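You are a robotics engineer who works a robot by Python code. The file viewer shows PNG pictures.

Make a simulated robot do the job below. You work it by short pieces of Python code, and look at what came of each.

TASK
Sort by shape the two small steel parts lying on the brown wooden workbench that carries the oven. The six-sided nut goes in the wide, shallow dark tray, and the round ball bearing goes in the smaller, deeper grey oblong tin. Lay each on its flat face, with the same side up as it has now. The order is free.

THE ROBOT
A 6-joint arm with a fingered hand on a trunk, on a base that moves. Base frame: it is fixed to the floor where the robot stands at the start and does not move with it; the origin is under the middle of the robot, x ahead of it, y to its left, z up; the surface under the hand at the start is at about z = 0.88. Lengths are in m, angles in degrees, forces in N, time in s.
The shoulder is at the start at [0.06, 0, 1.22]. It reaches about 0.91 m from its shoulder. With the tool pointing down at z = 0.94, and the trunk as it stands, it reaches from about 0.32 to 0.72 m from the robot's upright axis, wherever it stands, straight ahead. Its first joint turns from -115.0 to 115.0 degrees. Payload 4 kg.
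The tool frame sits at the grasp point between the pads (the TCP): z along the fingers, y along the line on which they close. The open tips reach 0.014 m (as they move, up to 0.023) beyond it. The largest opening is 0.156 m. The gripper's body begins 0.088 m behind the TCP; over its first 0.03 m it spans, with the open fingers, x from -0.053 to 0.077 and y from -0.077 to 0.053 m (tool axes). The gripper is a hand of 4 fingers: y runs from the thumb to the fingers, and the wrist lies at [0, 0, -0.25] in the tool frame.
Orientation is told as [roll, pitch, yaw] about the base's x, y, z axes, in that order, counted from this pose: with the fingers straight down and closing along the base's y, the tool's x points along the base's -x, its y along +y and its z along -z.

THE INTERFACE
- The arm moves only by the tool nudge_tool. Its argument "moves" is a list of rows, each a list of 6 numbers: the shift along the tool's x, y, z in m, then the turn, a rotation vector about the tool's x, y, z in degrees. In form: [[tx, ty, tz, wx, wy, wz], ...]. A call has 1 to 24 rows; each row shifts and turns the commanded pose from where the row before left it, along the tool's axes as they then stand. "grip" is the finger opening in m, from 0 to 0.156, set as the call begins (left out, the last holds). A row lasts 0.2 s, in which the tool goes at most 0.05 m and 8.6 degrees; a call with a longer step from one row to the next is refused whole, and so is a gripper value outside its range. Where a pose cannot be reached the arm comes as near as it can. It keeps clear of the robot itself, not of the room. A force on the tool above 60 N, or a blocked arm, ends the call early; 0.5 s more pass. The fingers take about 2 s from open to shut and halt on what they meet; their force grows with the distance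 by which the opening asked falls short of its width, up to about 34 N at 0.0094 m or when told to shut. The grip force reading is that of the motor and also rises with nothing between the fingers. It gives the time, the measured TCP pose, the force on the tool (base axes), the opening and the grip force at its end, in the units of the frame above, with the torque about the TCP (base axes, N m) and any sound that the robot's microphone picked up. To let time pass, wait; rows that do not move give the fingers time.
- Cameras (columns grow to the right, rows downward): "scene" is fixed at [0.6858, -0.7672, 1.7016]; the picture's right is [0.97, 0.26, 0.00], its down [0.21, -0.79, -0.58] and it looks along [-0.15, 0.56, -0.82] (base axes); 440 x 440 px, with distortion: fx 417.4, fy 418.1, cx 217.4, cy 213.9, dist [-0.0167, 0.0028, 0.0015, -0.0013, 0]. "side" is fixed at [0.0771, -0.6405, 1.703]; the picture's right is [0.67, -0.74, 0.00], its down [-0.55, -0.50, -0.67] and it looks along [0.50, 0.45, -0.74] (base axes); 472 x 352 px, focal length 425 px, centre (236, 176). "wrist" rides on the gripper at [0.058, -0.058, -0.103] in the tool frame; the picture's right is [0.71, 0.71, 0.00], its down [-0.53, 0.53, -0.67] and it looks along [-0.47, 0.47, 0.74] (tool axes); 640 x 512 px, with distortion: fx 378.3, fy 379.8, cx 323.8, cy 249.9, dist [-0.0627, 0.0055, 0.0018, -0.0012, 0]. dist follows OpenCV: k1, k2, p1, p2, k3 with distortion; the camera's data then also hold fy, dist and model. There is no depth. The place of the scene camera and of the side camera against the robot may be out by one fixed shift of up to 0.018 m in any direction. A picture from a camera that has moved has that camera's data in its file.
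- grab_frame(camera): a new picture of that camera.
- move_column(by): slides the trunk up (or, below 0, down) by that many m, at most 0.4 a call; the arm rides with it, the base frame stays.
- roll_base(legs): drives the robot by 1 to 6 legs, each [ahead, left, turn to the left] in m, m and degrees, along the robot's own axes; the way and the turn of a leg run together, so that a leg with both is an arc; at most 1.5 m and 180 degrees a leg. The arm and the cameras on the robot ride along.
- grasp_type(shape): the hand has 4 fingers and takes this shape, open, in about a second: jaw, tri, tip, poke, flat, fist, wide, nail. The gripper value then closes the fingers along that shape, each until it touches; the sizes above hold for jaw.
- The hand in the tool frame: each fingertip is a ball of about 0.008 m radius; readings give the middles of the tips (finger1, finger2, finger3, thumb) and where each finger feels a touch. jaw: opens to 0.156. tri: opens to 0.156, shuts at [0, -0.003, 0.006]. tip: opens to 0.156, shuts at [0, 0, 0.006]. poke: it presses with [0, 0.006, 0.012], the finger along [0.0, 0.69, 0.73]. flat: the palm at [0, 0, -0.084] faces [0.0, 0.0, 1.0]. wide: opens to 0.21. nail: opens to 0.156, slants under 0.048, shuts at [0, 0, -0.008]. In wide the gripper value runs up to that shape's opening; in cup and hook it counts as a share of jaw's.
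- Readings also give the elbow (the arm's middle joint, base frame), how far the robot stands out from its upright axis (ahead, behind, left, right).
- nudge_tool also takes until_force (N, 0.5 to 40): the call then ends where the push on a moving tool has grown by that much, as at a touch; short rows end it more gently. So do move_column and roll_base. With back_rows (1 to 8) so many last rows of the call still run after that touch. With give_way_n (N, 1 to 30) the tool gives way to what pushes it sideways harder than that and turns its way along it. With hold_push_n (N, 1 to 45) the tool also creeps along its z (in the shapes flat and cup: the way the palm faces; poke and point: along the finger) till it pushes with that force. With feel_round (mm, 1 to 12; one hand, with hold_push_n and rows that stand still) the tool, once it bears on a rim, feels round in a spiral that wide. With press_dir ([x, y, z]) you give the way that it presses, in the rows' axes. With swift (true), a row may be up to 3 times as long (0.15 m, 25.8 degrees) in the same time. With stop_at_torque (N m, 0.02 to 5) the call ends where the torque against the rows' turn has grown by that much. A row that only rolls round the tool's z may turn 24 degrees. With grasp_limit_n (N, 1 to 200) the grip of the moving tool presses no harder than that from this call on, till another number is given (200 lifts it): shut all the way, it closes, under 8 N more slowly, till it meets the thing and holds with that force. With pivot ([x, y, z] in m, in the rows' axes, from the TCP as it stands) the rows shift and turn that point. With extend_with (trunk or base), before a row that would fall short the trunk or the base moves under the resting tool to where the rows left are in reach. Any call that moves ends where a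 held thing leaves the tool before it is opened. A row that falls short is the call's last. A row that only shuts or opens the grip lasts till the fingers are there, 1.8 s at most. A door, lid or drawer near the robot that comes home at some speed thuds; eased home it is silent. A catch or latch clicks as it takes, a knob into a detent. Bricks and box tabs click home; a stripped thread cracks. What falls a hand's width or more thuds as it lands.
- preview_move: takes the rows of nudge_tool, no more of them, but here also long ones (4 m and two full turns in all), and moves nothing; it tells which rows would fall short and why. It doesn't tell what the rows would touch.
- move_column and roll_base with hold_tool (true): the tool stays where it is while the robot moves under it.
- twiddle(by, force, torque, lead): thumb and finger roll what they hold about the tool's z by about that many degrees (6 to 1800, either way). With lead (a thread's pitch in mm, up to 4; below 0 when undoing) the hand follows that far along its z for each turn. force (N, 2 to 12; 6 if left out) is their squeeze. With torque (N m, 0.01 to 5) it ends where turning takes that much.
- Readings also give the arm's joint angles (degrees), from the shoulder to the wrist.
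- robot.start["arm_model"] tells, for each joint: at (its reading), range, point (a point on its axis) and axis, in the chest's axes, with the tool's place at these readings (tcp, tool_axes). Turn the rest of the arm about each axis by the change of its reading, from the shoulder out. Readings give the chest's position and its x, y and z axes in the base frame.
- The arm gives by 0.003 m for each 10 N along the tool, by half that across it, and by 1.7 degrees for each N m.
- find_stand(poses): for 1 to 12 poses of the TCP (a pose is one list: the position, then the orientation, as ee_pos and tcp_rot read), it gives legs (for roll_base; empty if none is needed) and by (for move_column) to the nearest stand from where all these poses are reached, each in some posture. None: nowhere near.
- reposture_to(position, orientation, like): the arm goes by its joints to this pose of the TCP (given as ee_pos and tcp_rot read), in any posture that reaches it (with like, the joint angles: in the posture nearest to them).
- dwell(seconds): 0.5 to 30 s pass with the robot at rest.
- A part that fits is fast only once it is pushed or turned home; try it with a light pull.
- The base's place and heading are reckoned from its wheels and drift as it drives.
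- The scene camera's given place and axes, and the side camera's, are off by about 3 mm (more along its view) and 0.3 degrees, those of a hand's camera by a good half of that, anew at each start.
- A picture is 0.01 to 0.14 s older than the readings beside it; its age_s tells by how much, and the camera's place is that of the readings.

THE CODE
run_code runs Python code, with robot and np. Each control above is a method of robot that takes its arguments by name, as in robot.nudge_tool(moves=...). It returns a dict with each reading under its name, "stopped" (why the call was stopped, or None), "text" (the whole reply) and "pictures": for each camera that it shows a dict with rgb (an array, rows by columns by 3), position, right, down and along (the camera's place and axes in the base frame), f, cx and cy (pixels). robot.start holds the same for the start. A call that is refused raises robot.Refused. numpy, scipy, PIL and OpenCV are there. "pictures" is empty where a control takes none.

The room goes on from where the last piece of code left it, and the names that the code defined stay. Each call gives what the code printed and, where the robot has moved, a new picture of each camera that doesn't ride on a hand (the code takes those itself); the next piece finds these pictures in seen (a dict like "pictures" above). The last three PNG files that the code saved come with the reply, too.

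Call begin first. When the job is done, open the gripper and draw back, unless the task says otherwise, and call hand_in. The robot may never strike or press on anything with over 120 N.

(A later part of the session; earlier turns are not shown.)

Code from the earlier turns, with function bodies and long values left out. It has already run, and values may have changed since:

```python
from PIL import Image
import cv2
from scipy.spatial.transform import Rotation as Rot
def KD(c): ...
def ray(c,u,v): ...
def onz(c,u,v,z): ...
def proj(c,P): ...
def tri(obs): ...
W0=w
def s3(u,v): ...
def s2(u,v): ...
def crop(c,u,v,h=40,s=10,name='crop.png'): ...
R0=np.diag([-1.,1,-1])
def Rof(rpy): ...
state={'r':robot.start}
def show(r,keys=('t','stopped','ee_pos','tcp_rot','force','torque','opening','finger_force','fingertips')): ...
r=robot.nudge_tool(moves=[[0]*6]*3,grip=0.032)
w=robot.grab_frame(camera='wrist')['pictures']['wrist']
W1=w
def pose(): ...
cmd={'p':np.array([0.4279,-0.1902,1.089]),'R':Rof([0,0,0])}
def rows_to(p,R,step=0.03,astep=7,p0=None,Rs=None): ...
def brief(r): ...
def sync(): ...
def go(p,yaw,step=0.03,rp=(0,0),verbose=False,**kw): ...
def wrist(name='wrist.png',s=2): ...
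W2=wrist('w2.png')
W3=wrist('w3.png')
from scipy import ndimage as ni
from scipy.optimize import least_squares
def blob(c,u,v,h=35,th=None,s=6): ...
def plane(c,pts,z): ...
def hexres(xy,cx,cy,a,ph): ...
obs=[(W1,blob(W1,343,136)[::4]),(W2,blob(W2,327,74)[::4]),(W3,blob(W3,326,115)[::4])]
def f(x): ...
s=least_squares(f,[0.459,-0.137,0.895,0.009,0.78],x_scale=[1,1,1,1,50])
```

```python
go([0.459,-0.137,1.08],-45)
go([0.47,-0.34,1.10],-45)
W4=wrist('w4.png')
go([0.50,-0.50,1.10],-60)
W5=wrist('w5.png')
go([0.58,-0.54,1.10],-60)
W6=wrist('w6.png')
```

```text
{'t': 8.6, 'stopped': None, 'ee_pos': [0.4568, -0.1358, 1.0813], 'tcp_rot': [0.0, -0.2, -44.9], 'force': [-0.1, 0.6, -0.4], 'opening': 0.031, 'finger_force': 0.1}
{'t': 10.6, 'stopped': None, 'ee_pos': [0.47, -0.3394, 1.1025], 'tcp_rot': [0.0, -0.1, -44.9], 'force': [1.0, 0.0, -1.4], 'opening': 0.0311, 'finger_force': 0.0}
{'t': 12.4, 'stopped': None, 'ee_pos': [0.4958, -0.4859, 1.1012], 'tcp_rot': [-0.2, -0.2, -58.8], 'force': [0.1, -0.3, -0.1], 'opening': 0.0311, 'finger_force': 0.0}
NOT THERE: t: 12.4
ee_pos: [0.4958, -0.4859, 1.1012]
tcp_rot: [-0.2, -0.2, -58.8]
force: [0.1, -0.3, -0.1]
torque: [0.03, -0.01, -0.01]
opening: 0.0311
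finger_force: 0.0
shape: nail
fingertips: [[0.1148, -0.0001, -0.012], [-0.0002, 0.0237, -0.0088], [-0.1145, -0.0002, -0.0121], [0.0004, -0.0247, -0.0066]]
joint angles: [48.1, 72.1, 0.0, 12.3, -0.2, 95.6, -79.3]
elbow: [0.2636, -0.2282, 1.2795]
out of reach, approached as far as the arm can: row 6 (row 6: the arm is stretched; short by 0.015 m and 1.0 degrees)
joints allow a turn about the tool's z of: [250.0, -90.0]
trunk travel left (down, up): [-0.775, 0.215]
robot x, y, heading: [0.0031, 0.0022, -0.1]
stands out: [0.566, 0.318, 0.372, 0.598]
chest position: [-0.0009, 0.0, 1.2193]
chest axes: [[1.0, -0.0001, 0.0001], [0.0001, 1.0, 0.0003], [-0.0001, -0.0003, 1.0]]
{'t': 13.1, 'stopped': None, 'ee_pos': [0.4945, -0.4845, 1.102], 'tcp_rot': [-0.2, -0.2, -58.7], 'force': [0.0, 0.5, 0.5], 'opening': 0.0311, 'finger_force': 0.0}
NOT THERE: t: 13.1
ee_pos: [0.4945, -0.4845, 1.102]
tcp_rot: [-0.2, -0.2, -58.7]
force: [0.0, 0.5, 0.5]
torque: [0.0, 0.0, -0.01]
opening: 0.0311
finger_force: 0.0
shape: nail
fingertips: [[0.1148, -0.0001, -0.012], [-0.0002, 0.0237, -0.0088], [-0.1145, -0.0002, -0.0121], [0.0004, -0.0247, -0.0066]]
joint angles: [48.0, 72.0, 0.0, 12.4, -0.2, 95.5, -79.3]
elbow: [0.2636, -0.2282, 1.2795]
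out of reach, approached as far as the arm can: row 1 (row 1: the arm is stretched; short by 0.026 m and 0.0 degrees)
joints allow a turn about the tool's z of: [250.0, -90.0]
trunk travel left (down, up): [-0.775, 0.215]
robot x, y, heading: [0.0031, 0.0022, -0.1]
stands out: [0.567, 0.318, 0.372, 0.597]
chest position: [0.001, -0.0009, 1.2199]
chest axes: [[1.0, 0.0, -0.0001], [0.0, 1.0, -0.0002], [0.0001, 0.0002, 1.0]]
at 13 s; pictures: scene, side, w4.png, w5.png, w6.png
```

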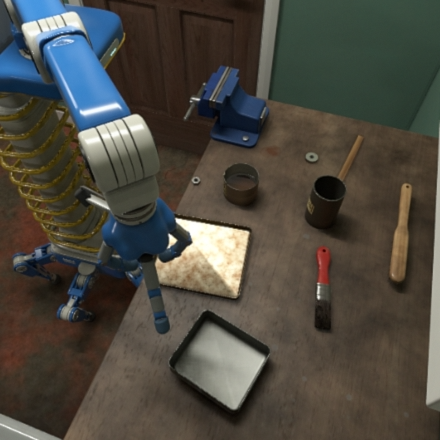

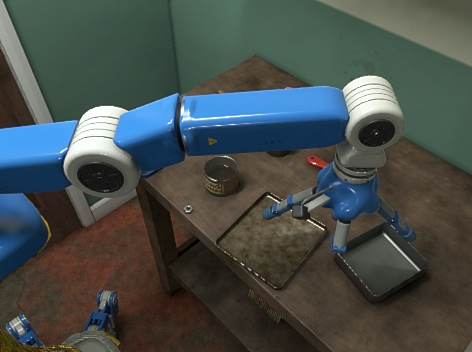

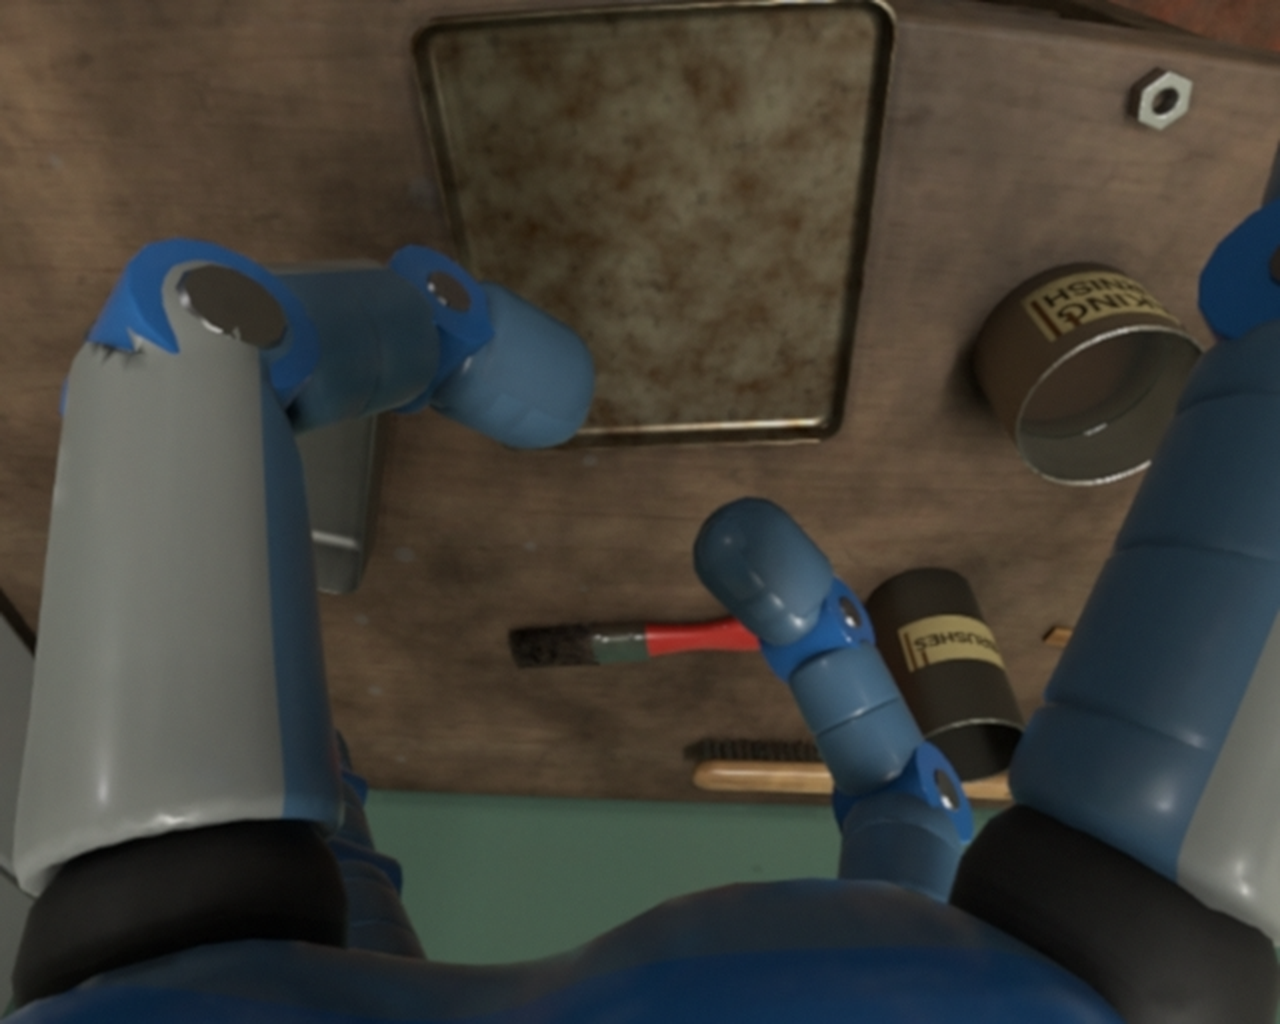

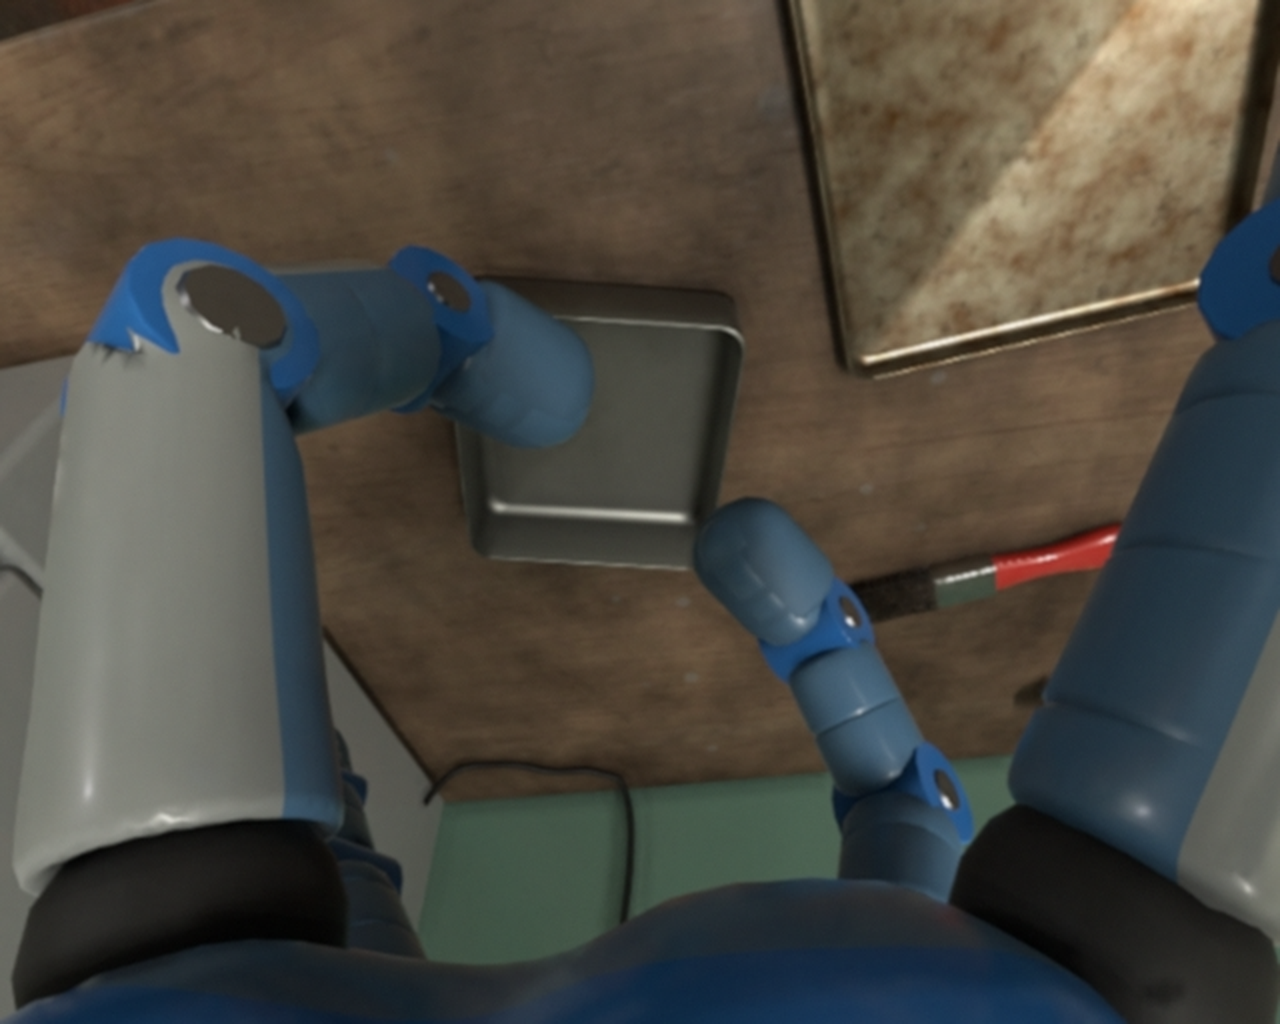

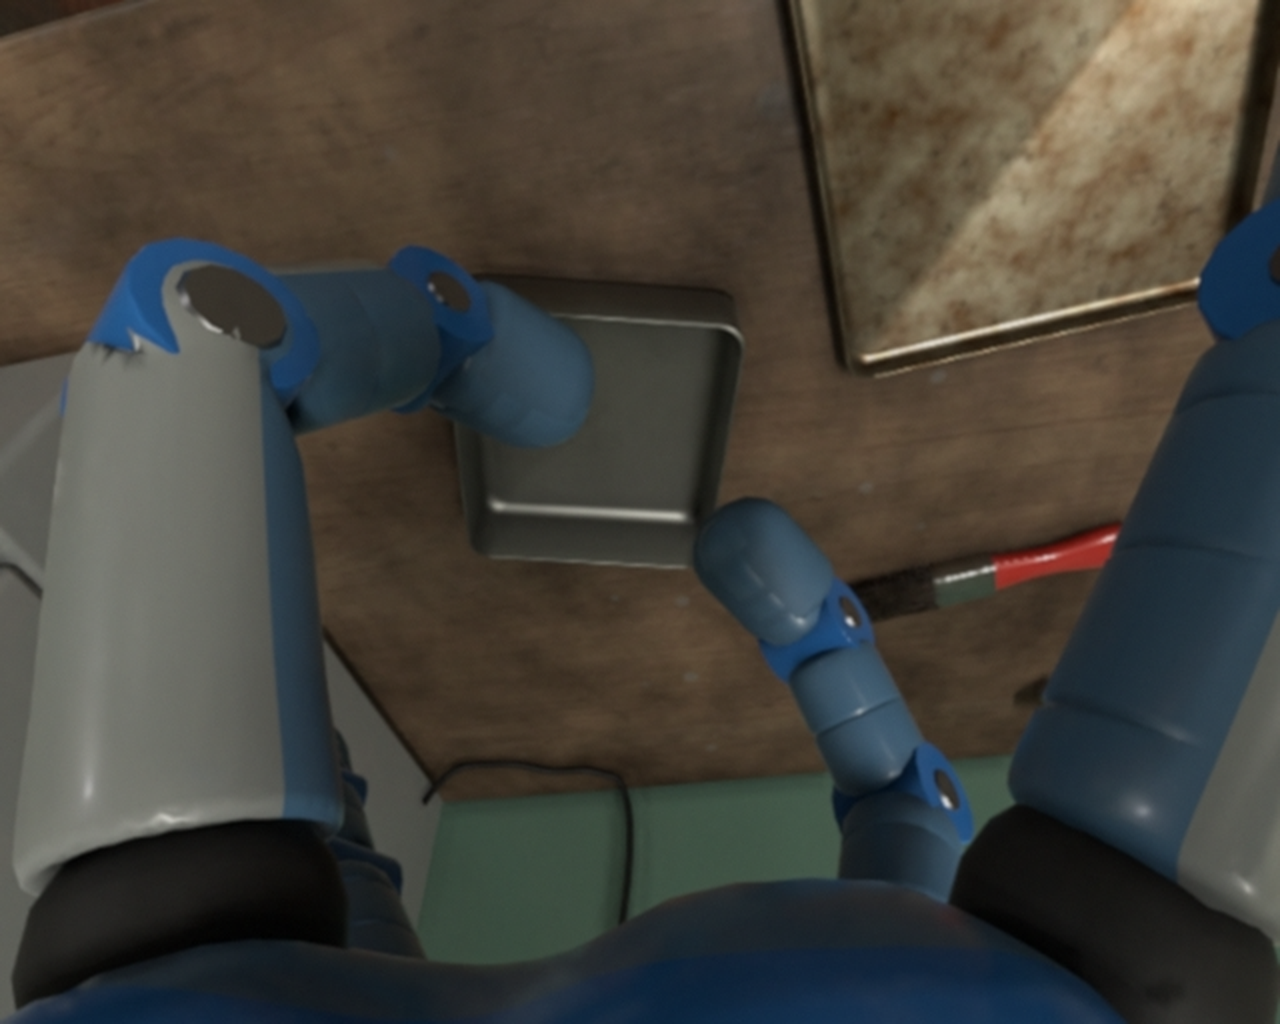

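```python
for uv in [(414,35),(416,50),(440,18),(650,8),(870,0),(895,25),(868,230),(843,425),(820,441),(580,445),(465,255)]:
    print('tray',uv,np.round(onz(W4,*s2(*uv),0.89),4))
for uv in [(790,0),(845,360),(875,377),(1195,300)]:
    print('tray5',uv,np.round(onz(W5,*s2(*uv),0.89),4))
for uv in [(565,317),(720,327),(742,345),(718,495),(690,568),(490,558),(472,540),(456,430)]:
    print('tin',uv,np.round(onz(W5,*s2(*uv),0.916),4))
for uv in [(480,277),(720,291)]:
    print('tin base',uv,np.round(onz(W5,*s2(*uv),0.88),4))
for uv in [(0,368),(80,357),(325,630),(440,795)]:
    print('oven',uv,np.round(onz(W5,*s2(*uv),0.88),4))
for uv in [(0,42),(140,0)]:
    print('edge',uv,np.round(onz(W5,*s2(*uv),0.878),4))
for uv in [(300,142),(1150,208)]:
    print('edge',uv,np.round(onz(W3,*s2(*uv),0.878),4))
p=blob(W4,581,49);xy=plane(W4,p,0.888);print(least_squares(lambda x:hexres(xy,*x),[*xy.mean(0),0.009,0.78]).x)
go([0.47,-0.34,1.10],-46.8)
go([0.4587,-0.1356,1.06],-46.8)
```

```text
tray (414, 35) [ 0.4396 -0.4264  0.89  ]
tray (416, 50) [ 0.4446 -0.4266  0.89  ]
tray (440, 18) [ 0.4342 -0.4158  0.89  ]
tray (650, 8) [ 0.4316 -0.3394  0.89  ]
tray (870, 0) [ 0.428  -0.2602  0.89  ]
tray (895, 25) [ 0.4358 -0.2496  0.89  ]
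tray (868, 230) [ 0.5138 -0.2459  0.89  ]
tray (843, 425) [ 0.6168 -0.2396  0.89  ]
tray (820, 441) [ 0.6272 -0.25    0.89  ]
tray (580, 445) [ 0.6303 -0.376   0.89  ]
tray (465, 255) [ 0.5256 -0.4203  0.89  ]
tray5 (790, 0) [ 0.4661 -0.4266  0.89  ]
tray5 (845, 360) [ 0.6211 -0.4197  0.89  ]
tray5 (875, 377) [ 0.6342 -0.4061  0.89  ]
tray5 (1195, 300) [ 0.6251 -0.2566  0.89  ]
tin (565, 317) [ 0.5552 -0.5369  0.916 ]
tin (720, 327) [ 0.5753 -0.4742  0.916 ]
tin (742, 345) [ 0.5861 -0.4665  0.916 ]
tin (718, 495) [ 0.6686 -0.4922  0.916 ]
tin (690, 568) [ 0.7179 -0.5169  0.916 ]
tin (490, 558) [ 0.6844 -0.622   0.916 ]
tin (472, 540) [ 0.6691 -0.6263  0.916 ]
tin (456, 430) [ 0.5991 -0.6053  0.916 ]
tin base (480, 277) [ 0.544  -0.5775  0.88  ]
tin base (720, 291) [ 0.5771 -0.472   0.88  ]
oven (0, 368) [ 0.5258 -0.8402  0.88  ]
oven (80, 357) [ 0.5319 -0.7927  0.88  ]
oven (325, 630) [ 0.7582 -0.7799  0.88  ]
oven (440, 795) [ 0.9934 -0.8008  0.88  ]
edge (0, 42) [ 0.4014 -0.7259  0.878 ]
edge (140, 0) [ 0.4056 -0.6616  0.878 ]
edge (300, 142) [ 0.4371 -0.2327  0.878 ]
edge (1150, 208) [0.4532 0.0115 0.878 ]
[ 0.45838663 -0.1355886   0.00949278  0.75118124]
{'t': 15.2, 'stopped': None, 'ee_pos': [0.4697, -0.3396, 1.0984], 'tcp_rot': [0.3, 0.1, -46.7], 'force': [0.1, 0.0, -0.3], 'opening': 0.0311, 'finger_force': 0.1}
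{'t': 17.3, 'stopped': None, 'ee_pos': [0.4609, -0.1346, 1.0613], 'tcp_rot': [0.3, 0.2, -46.8], 'force': [0.2, -1.0, -0.2], 'opening': 0.0311, 'finger_force': 0.1}
at 17 s; pictures: scene, side
```

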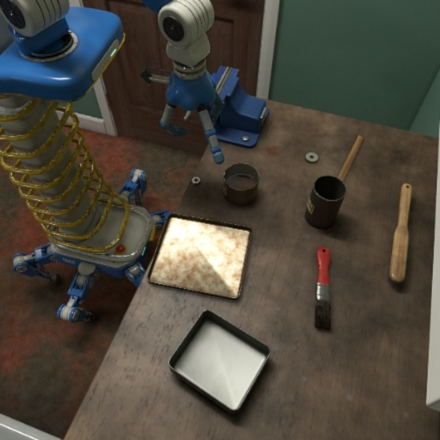

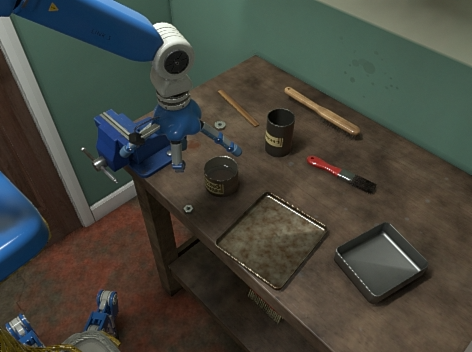

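```python
def fine(p,yaw,tol=0.0006,n=3,**kw):
    p=np.array(p,float);R=Rof([0,0,yaw])
    for i in range(n):
        pm,Rm=pose()
        if np.linalg.norm(pm-p)<tol and np.degrees(Rot.from_matrix(Rm.T@R).magnitude())<0.5: break
        r=robot.nudge_tool(moves=rows_to(p,R,0.02,5,pm,Rm)+[[0]*6]*2,**kw);brief(r)
    cmd['p']=p;cmd['R']=R
go([0.4587,-0.1356,0.975],-45,step=0.02)
fine([0.4587,-0.1356,0.975],-45)
W7=wrist(None)
# can rim from W2, W3
rimobs=[(W2,[s2(*q) for q in [(548,482),(560,445),(650,404),(720,418),(755,478),(650,563),(590,548),(562,520)]]),
        (W3,[s2(*q) for q in [(526,622),(545,580),(600,550),(660,543),(545,665),(600,694),(660,703),(730,682)]])]
def f(x): return np.concatenate([np.linalg.norm(plane(c,p,x[2])-x[:2],axis=1)-x[3] for c,p in rimobs])
s=least_squares(f,[0.57,-0.138,0.94,0.04]);print('can',s.x,np.std(s.fun))
go([0.4587,-0.1356,0.925],-45,step=0.01)
W8=wrist('w8.png')
def ortho(c,cx,cy,z,half=0.05,n=800,name='o.png',marks=()):
    # picture up = +x, picture left = +y
    t=np.linspace(half,-half,n);X,Y=np.meshgrid(cx+t,cy+t,indexing='ij')
    uv=proj(c,np.stack([X.ravel(),Y.ravel(),np.full(n*n,z)],1)).reshape(n,n,2).astype(np.float32)
    im=cv2.remap(c['rgb'],uv[...,0],uv[...,1],cv2.INTER_CUBIC)
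    im=np.clip(im*1.5,0,255).astype(np.uint8)
    st=0.01 if half<=0.06 else 0.05
    for g in np.arange(np.ceil((cx-half)/st)*st,cx+half,st):
        k=int((cx+half-g)/(2*half)*n);cv2.line(im,(0,k),(25,k),(255,255,0),1);cv2.putText(im,'%.2f'%g,(27,k+4),0,0.45,(255,255,0))
    for g in np.arange(np.ceil((cy-half)/st)*st,cy+half,st):
        k=int((cy+half-g)/(2*half)*n);cv2.line(im,(k,0),(k,25),(255,255,0),1);cv2.putText(im,'%.2f'%g,(k-20,40),0,0.45,(255,255,0))
    for (x,y,rr) in marks:
        cv2.circle(im,(int((cy+half-y)/(2*half)*n),int((cx+half-x)/(2*half)*n)),int(rr/(2*half)*n),(0,255,0),1)
    Image.fromarray(im).save(name)
ortho(W7,0.4587,-0.1356,0.878,name='o.png')
for c in (W7,W8):
    u,v=proj(c,[0.4587,-0.1356,0.888])[0]
    p=blob(c,u,v,h=45)[::4];obs.append((c,p));xy=plane(c,p,0.888);print(least_squares(lambda x:hexres(xy,*x),[*xy.mean(0),0.009,0.78]).x)
def f(x): return np.concatenate([hexres(plane(c,p,x[2]),x[0],x[1],x[3],x[4]) for c,p in obs])
s=least_squares(f,[0.459,-0.137,0.895,0.009,0.78],x_scale=[1,1,1,1,50]);print(s.x,np.degrees(s.x[4]),np.std(s.fun))
```

```text
{'t': 18.6, 'stopped': None, 'ee_pos': [0.4608, -0.1335, 0.9752], 'tcp_rot': [0.4, 0.4, -45.4], 'force': [-0.4, -0.5, 0.1], 'opening': 0.0311, 'finger_force': 0.0}
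{'t': 19.5, 'stopped': None, 'ee_pos': [0.4581, -0.1365, 0.9751], 'tcp_rot': [-0.1, -0.4, -44.6], 'force': [1.1, 1.5, 0.2], 'opening': 0.0311, 'finger_force': 0.1}
{'t': 20.2, 'stopped': None, 'ee_pos': [0.4588, -0.1354, 0.9759], 'tcp_rot': [0.0, 0.0, -45.0], 'force': [-0.5, 0.4, -0.3], 'opening': 0.0311, 'finger_force': 0.1}
{'t': 20.9, 'stopped': None, 'ee_pos': [0.4572, -0.1358, 0.9744], 'tcp_rot': [0.1, 0.0, -45.0], 'force': [0.0, 0.5, -0.3], 'opening': 0.0311, 'finger_force': 0.0}
can [ 0.5736516  -0.13579404  0.93767846  0.04141703] 0.0007583584922047674
{'t': 22.3, 'stopped': None, 'ee_pos': [0.4584, -0.1354, 0.9231], 'tcp_rot': [0.0, 0.1, -45.0], 'force': [-0.5, 0.2, -0.5], 'opening': 0.0311, 'finger_force': 0.1}
[ 0.45964    -0.13522969  0.00970043  0.75241578]
[ 0.45990459 -0.13500167  0.00963413  0.75584855]
[ 0.45856496 -0.13543318  0.8895369   0.00955162  0.75265742] 43.12409367975089 0.00046345622319954766
at 22 s; pictures: scene, side, w8.png, o.png
```

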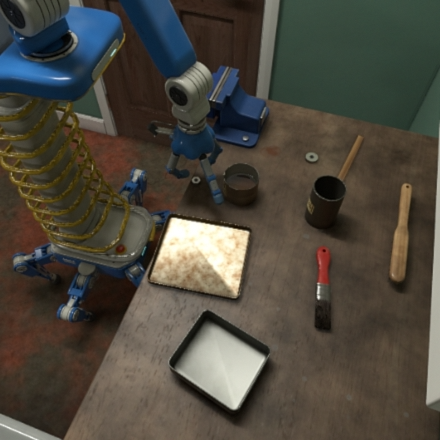

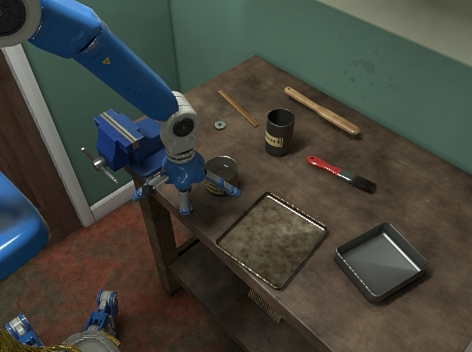

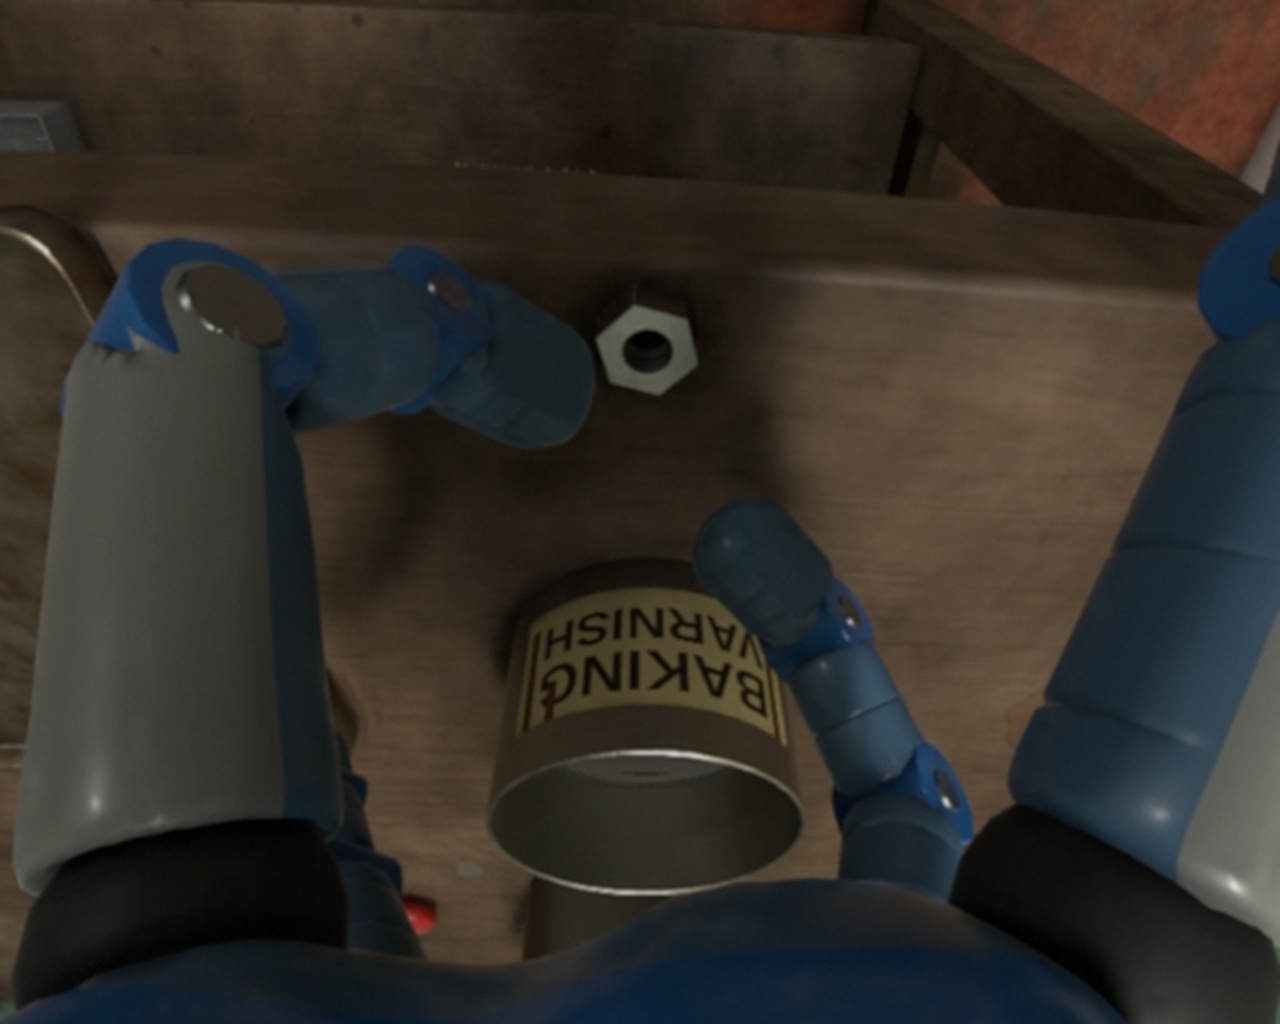

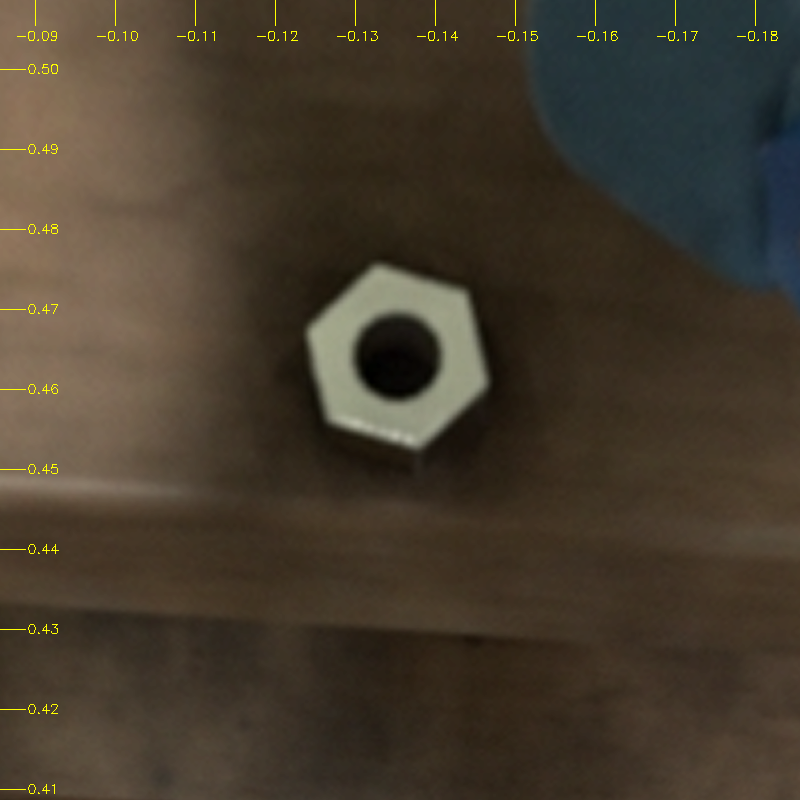

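```python
NUT=np.array([0.4586,-0.1354])
r=robot.nudge_tool(moves=[[0]*6]*3,grip=0.028);show(r)
ft=np.array(r['fingertips']);mid=(ft[1]+ft[3])/2;print(mid)
yaw=-43;R=Rof([0,0,yaw])
tgt=NUT-(R@[mid[0],mid[1],0])[:2]+0.0005*R[:2,1];print(tgt)
go([*tgt,0.899],yaw,step=0.006)
fine([*tgt,0.899],yaw,tol=0.001,n=2)
W9=wrist('w9.png')
u,v=proj(W9,[*NUT,0.8895])[0];print(u,v)
crop(W9,u,v+10,h=100,s=5,name='a.png')
```

```text
t: 23.2
ee_pos: [0.4581, -0.1354, 0.9233]
tcp_rot: [0.0, 0.0, -45.0]
force: [-0.1, -0.5, -0.2]
mean force: [0.02, 0.11, -0.3]
torque: [-0.01, -0.01, 0.03]
opening: 0.0281
finger_force: 0.0
shape: nail
fingertips: [[0.1133, -0.0001, -0.011], [0.0002, 0.0207, -0.0074], [-0.1133, 0.0004, -0.0102], [-0.0002, -0.0223, -0.0076]]
joint angles: [18.9, 34.6, 0.0, 113.8, 0.3, 31.6, -64.0]
elbow: [0.2571, -0.0675, 1.454]
joints allow a turn about the tool's z of: [230.0, -110.0]
trunk travel left (down, up): [-0.775, 0.215]
robot x, y, heading: [0.0031, 0.0022, -0.1]
stands out: [0.552, 0.318, 0.372, 0.371]
chest position: [0.0005, -0.001, 1.2184]
chest axes: [[1.0, 0.0, -0.0001], [0.0, 1.0, 0.0], [0.0001, 0.0, 1.0]]
[ 0.     -0.0008 -0.0075]
[ 0.4594866  -0.13444924]
{'t': 24.6, 'stopped': None, 'ee_pos': [0.4605, -0.1346, 0.8963], 'tcp_rot': [0.1, 0.2, -43.2], 'force': [0.2, -0.5, 0.2], 'opening': 0.0275, 'finger_force': 0.0}
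{'t': 25.4, 'stopped': None, 'ee_pos': [0.4584, -0.133, 0.8999], 'tcp_rot': [0.0, -0.1, -43.0], 'force': [-0.3, 0.0, 0.2], 'opening': 0.0275, 'finger_force': 0.1}
{'t': 26.1, 'stopped': None, 'ee_pos': [0.4597, -0.1362, 0.8997], 'tcp_rot': [0.0, -0.1, -43.0], 'force': [0.0, -0.1, -0.1], 'opening': 0.0275, 'finger_force': 0.0}
328.08157207961216 210.5887710000419
at 26 s; pictures: scene, side, w9.png, a.png
```

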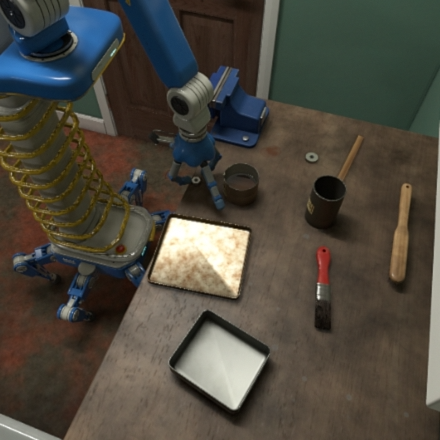

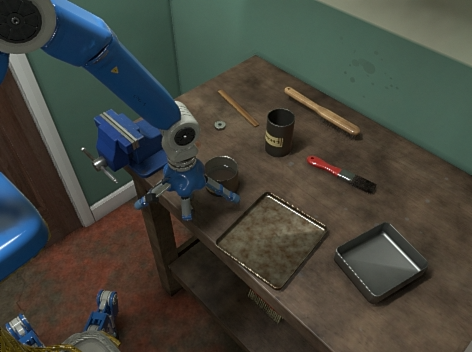

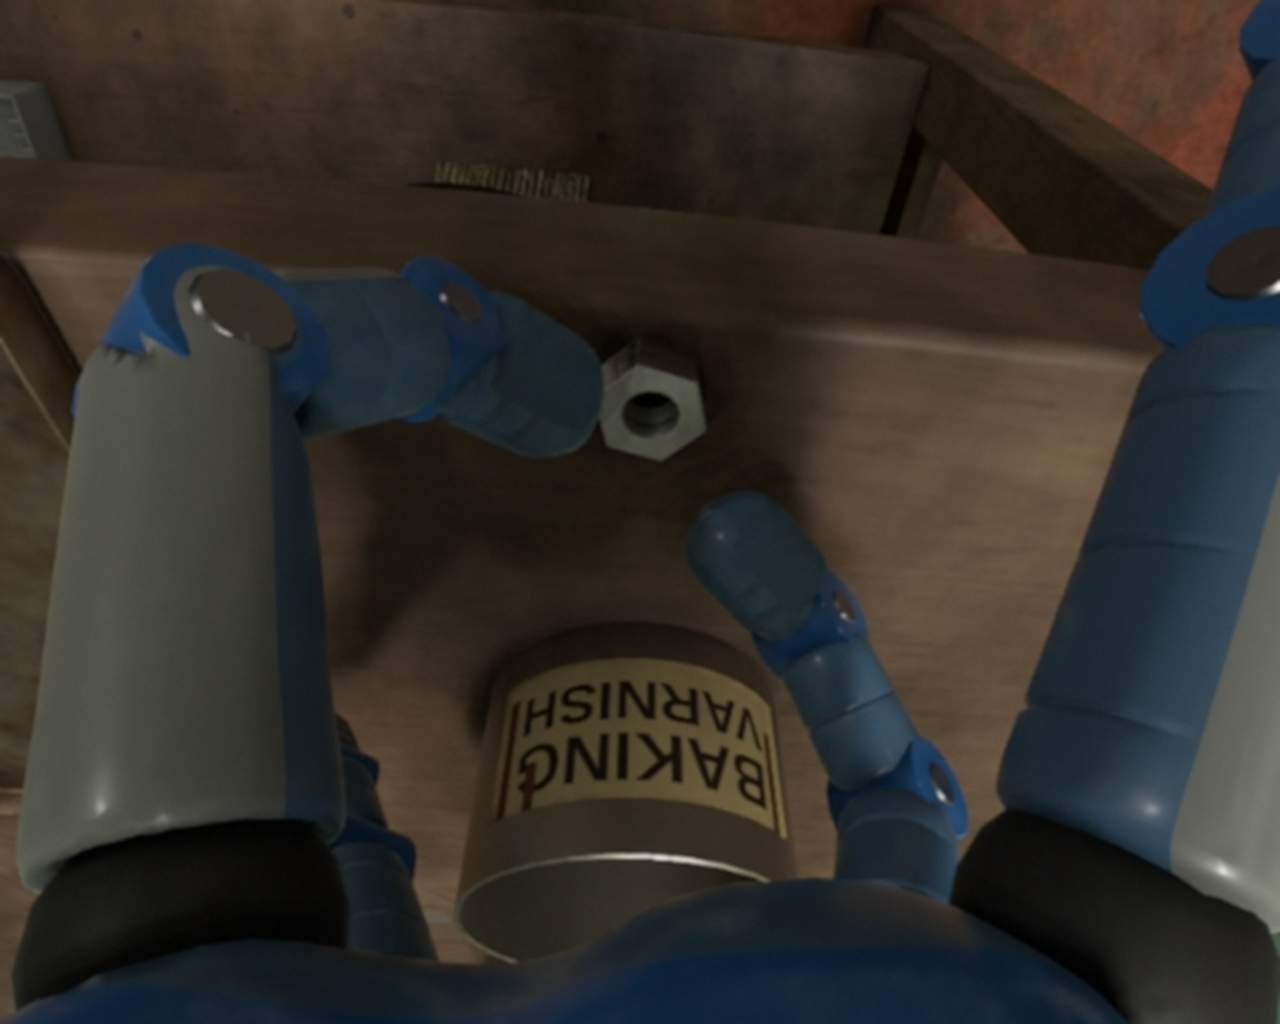

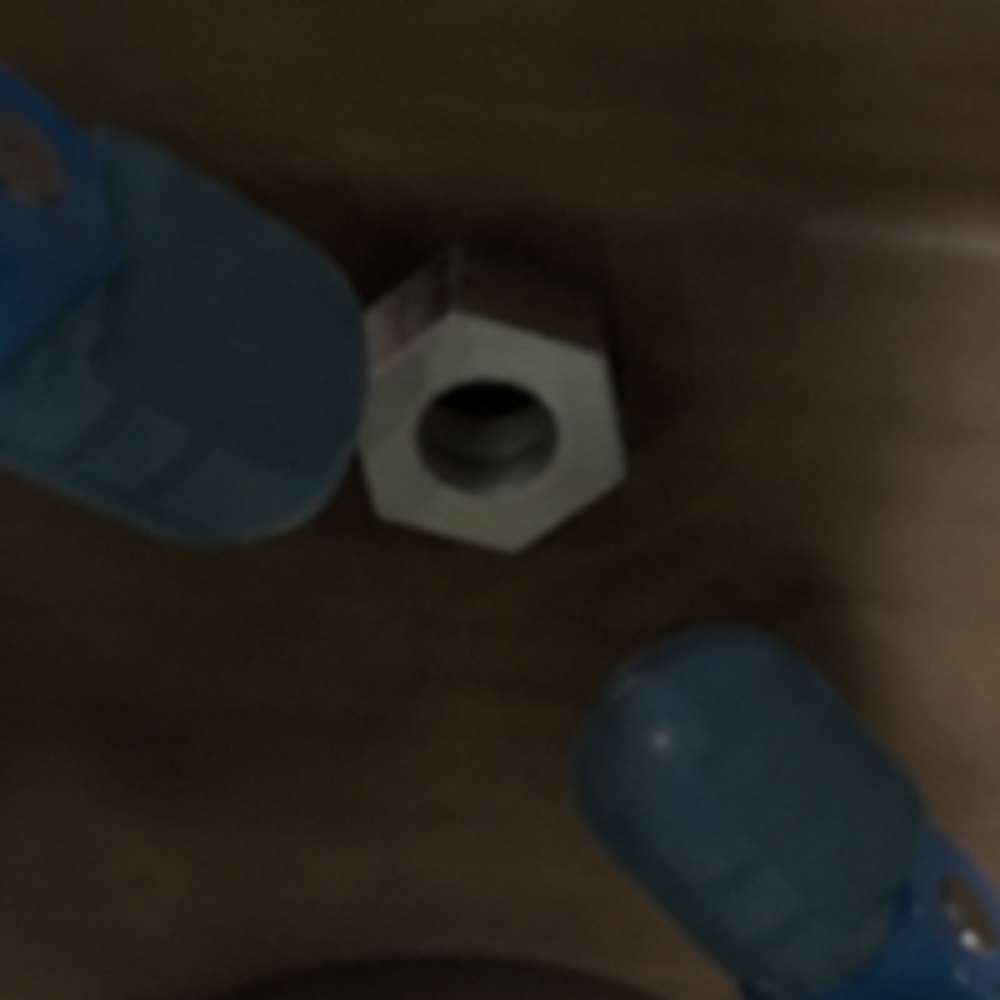

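```python
def overlay(c,pts,u,v,h=100,s=5,name='a.png',gain=2):
    x0,y0=int(u)-h,int(v)-h
    im=np.array(Image.fromarray(c['rgb']).crop((x0,y0,x0+2*h,y0+2*h)).resize((2*h*s,2*h*s),Image.BICUBIC))
    im=np.clip(im*float(gain),0,255).astype(np.uint8)
    for P,rad in pts:
        q=proj(c,P)[0];d=(np.array(P)-c['position'])@c['along']
        cv2.circle(im,(int((q[0]-x0+.5)*s),int((q[1]-y0+.5)*s)),max(2,int(rad/d*c['f']*s)),(255,255,0),1)
    Image.fromarray(im).save(name)
p,R=pose();ft=np.array(state['r']['fingertips']);print(ft)
overlay(W9,[(p+R@ft[1],0.008),(p+R@ft[3],0.008),([*NUT,0.8895],0),(p,0)],328,230)
for z in (0.888,0.8895,0.891):
    N=onz(W9,325.0,206.4,z);print(z,N,R.T@(N-p))
print(R.T@(W9['position']-p))
# nut height from the near vertical edge
top=onz(W9,228+455/5-.5,120+311/5-.5,0.8895)
for hgt in (0.008,0.009,0.01,0.011): print(hgt,(proj(W9,top-[0,0,hgt])[0]+.5-[228,120])*5)
```

```text
[[ 1.133e-01 -1.000e-04 -1.100e-02]
 [ 4.000e-04  2.260e-02 -8.100e-03]
 [-1.133e-01  4.000e-04 -1.020e-02]
 [-2.000e-04 -2.230e-02 -7.600e-03]]
0.888 [ 0.45784182 -0.13655589  0.888     ] [ 0.00113669 -0.00152756  0.01169803]
0.8895 [ 0.45677583 -0.13659573  0.8895    ] [ 0.00188651 -0.0022837   0.01019672]
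0.891 [ 0.45570984 -0.13663558  0.891     ] [ 0.00263634 -0.00303985  0.00869541]
[ 0.05842329 -0.05929707 -0.10300212]
0.008 [456.52545838 252.30048909]
0.009 [456.69330063 245.31785477]
0.01 [456.85928051 238.41262323]
0.011 [457.02342798 231.58354925]
at 26 s; pictures: a.png
```

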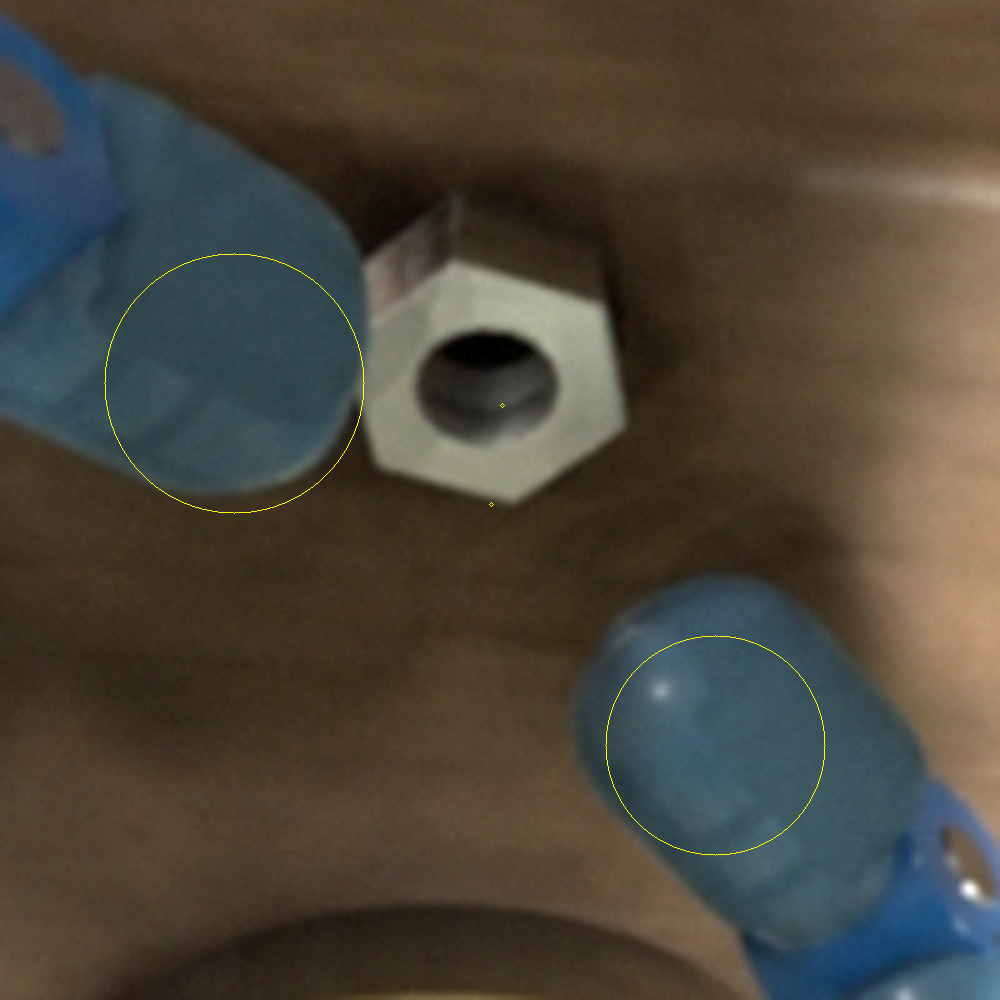

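```python
r=robot.nudge_tool(moves=[[0.0002,-0.0001,0.003,0,0,0]]*4,until_force=2.5);show(r)
W10=wrist(None)
p,R=pose();ft=np.array(state['r']['fingertips'])
overlay(W10,[(p+R@ft[1],0.008),(p+R@ft[3],0.008),([*NUT,0.8895],0),(p,0)],328,230)
```

```text
t: 27.3
ee_pos: [0.4587, -0.1362, 0.8882]
tcp_rot: [0.0, -0.1, -43.0]
force: [0.4, 0.2, 0.4]
torque: [-0.03, 0.05, 0.0]
opening: 0.0275
finger_force: 0.1
shape: nail
fingertips: [[0.1133, -0.0001, -0.011], [0.0004, 0.0226, -0.0081], [-0.1133, 0.0004, -0.0102], [-0.0002, -0.0223, -0.0076]]
joint angles: [18.8, 40.1, 0.0, 112.5, -0.1, 27.3, -65.7]
elbow: [0.2752, -0.0741, 1.4329]
joints allow a turn about the tool's z of: [240.0, -100.0]
trunk travel left (down, up): [-0.775, 0.215]
robot x, y, heading: [0.0031, 0.0022, -0.1]
stands out: [0.555, 0.318, 0.372, 0.371]
chest position: [0.0011, -0.0011, 1.2195]
chest axes: [[1.0, 0.0, -0.0001], [0.0, 1.0, 0.0001], [0.0001, -0.0001, 1.0]]
at 27 s; pictures: scene, side, a.png
```

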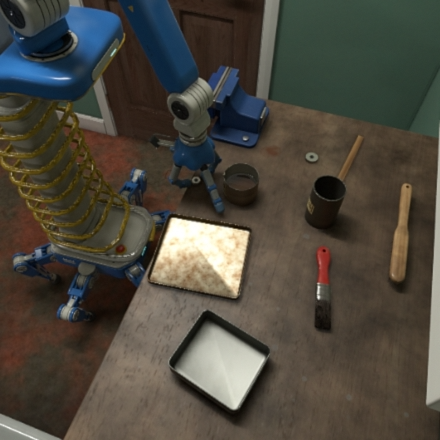

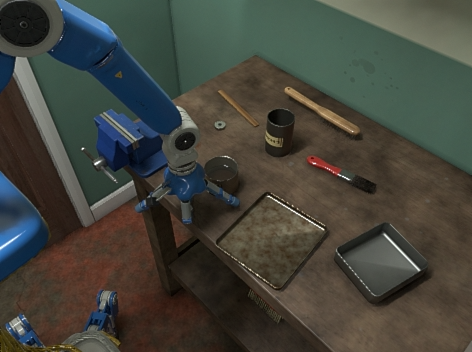

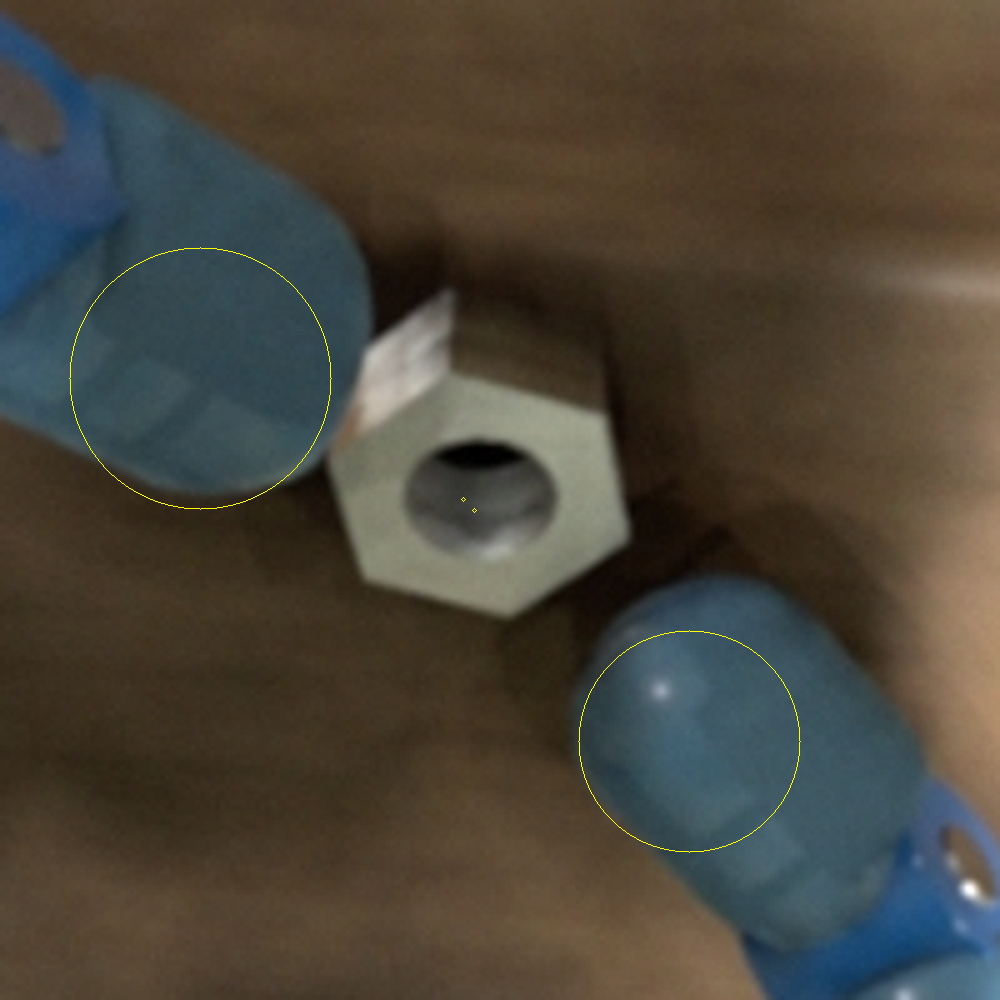

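```python
r=robot.nudge_tool(moves=[[0,0,0.001,0,0,0]]*9,until_force=2.5);show(r)
W10=wrist(None)
p,R=pose();ft=np.array(state['r']['fingertips'])
overlay(W10,[(p,0)],328,230)
```

```text
t: 29.9
ee_pos: [0.4592, -0.1346, 0.8804]
tcp_rot: [0.0, -0.1, -43.0]
force: [-0.5, 0.2, 0.6]
torque: [0.0, -0.01, 0.02]
opening: 0.0274
finger_force: 0.0
shape: nail
fingertips: [[0.1133, -0.0001, -0.011], [0.0004, 0.0226, -0.0081], [-0.1133, 0.0004, -0.0102], [-0.0002, -0.0223, -0.0076]]
joint angles: [18.7, 41.4, 0.0, 112.1, -0.1, 26.4, -65.7]
elbow: [0.2798, -0.0772, 1.4264]
joints allow a turn about the tool's z of: [240.0, -100.0]
trunk travel left (down, up): [-0.774, 0.216]
robot x, y, heading: [0.0031, 0.0022, -0.1]
stands out: [0.555, 0.318, 0.372, 0.371]
chest position: [0.0009, -0.001, 1.2195]
chest axes: [[1.0, 0.0, 0.0001], [0.0, 1.0, 0.0], [-0.0001, 0.0, 1.0]]
stopped in row 9: the force on the tool changed by as much as was asked; the commanded pose now lies on the row's line, as far along as the tool got
at 30 s; pictures: scene, side, a.png
```

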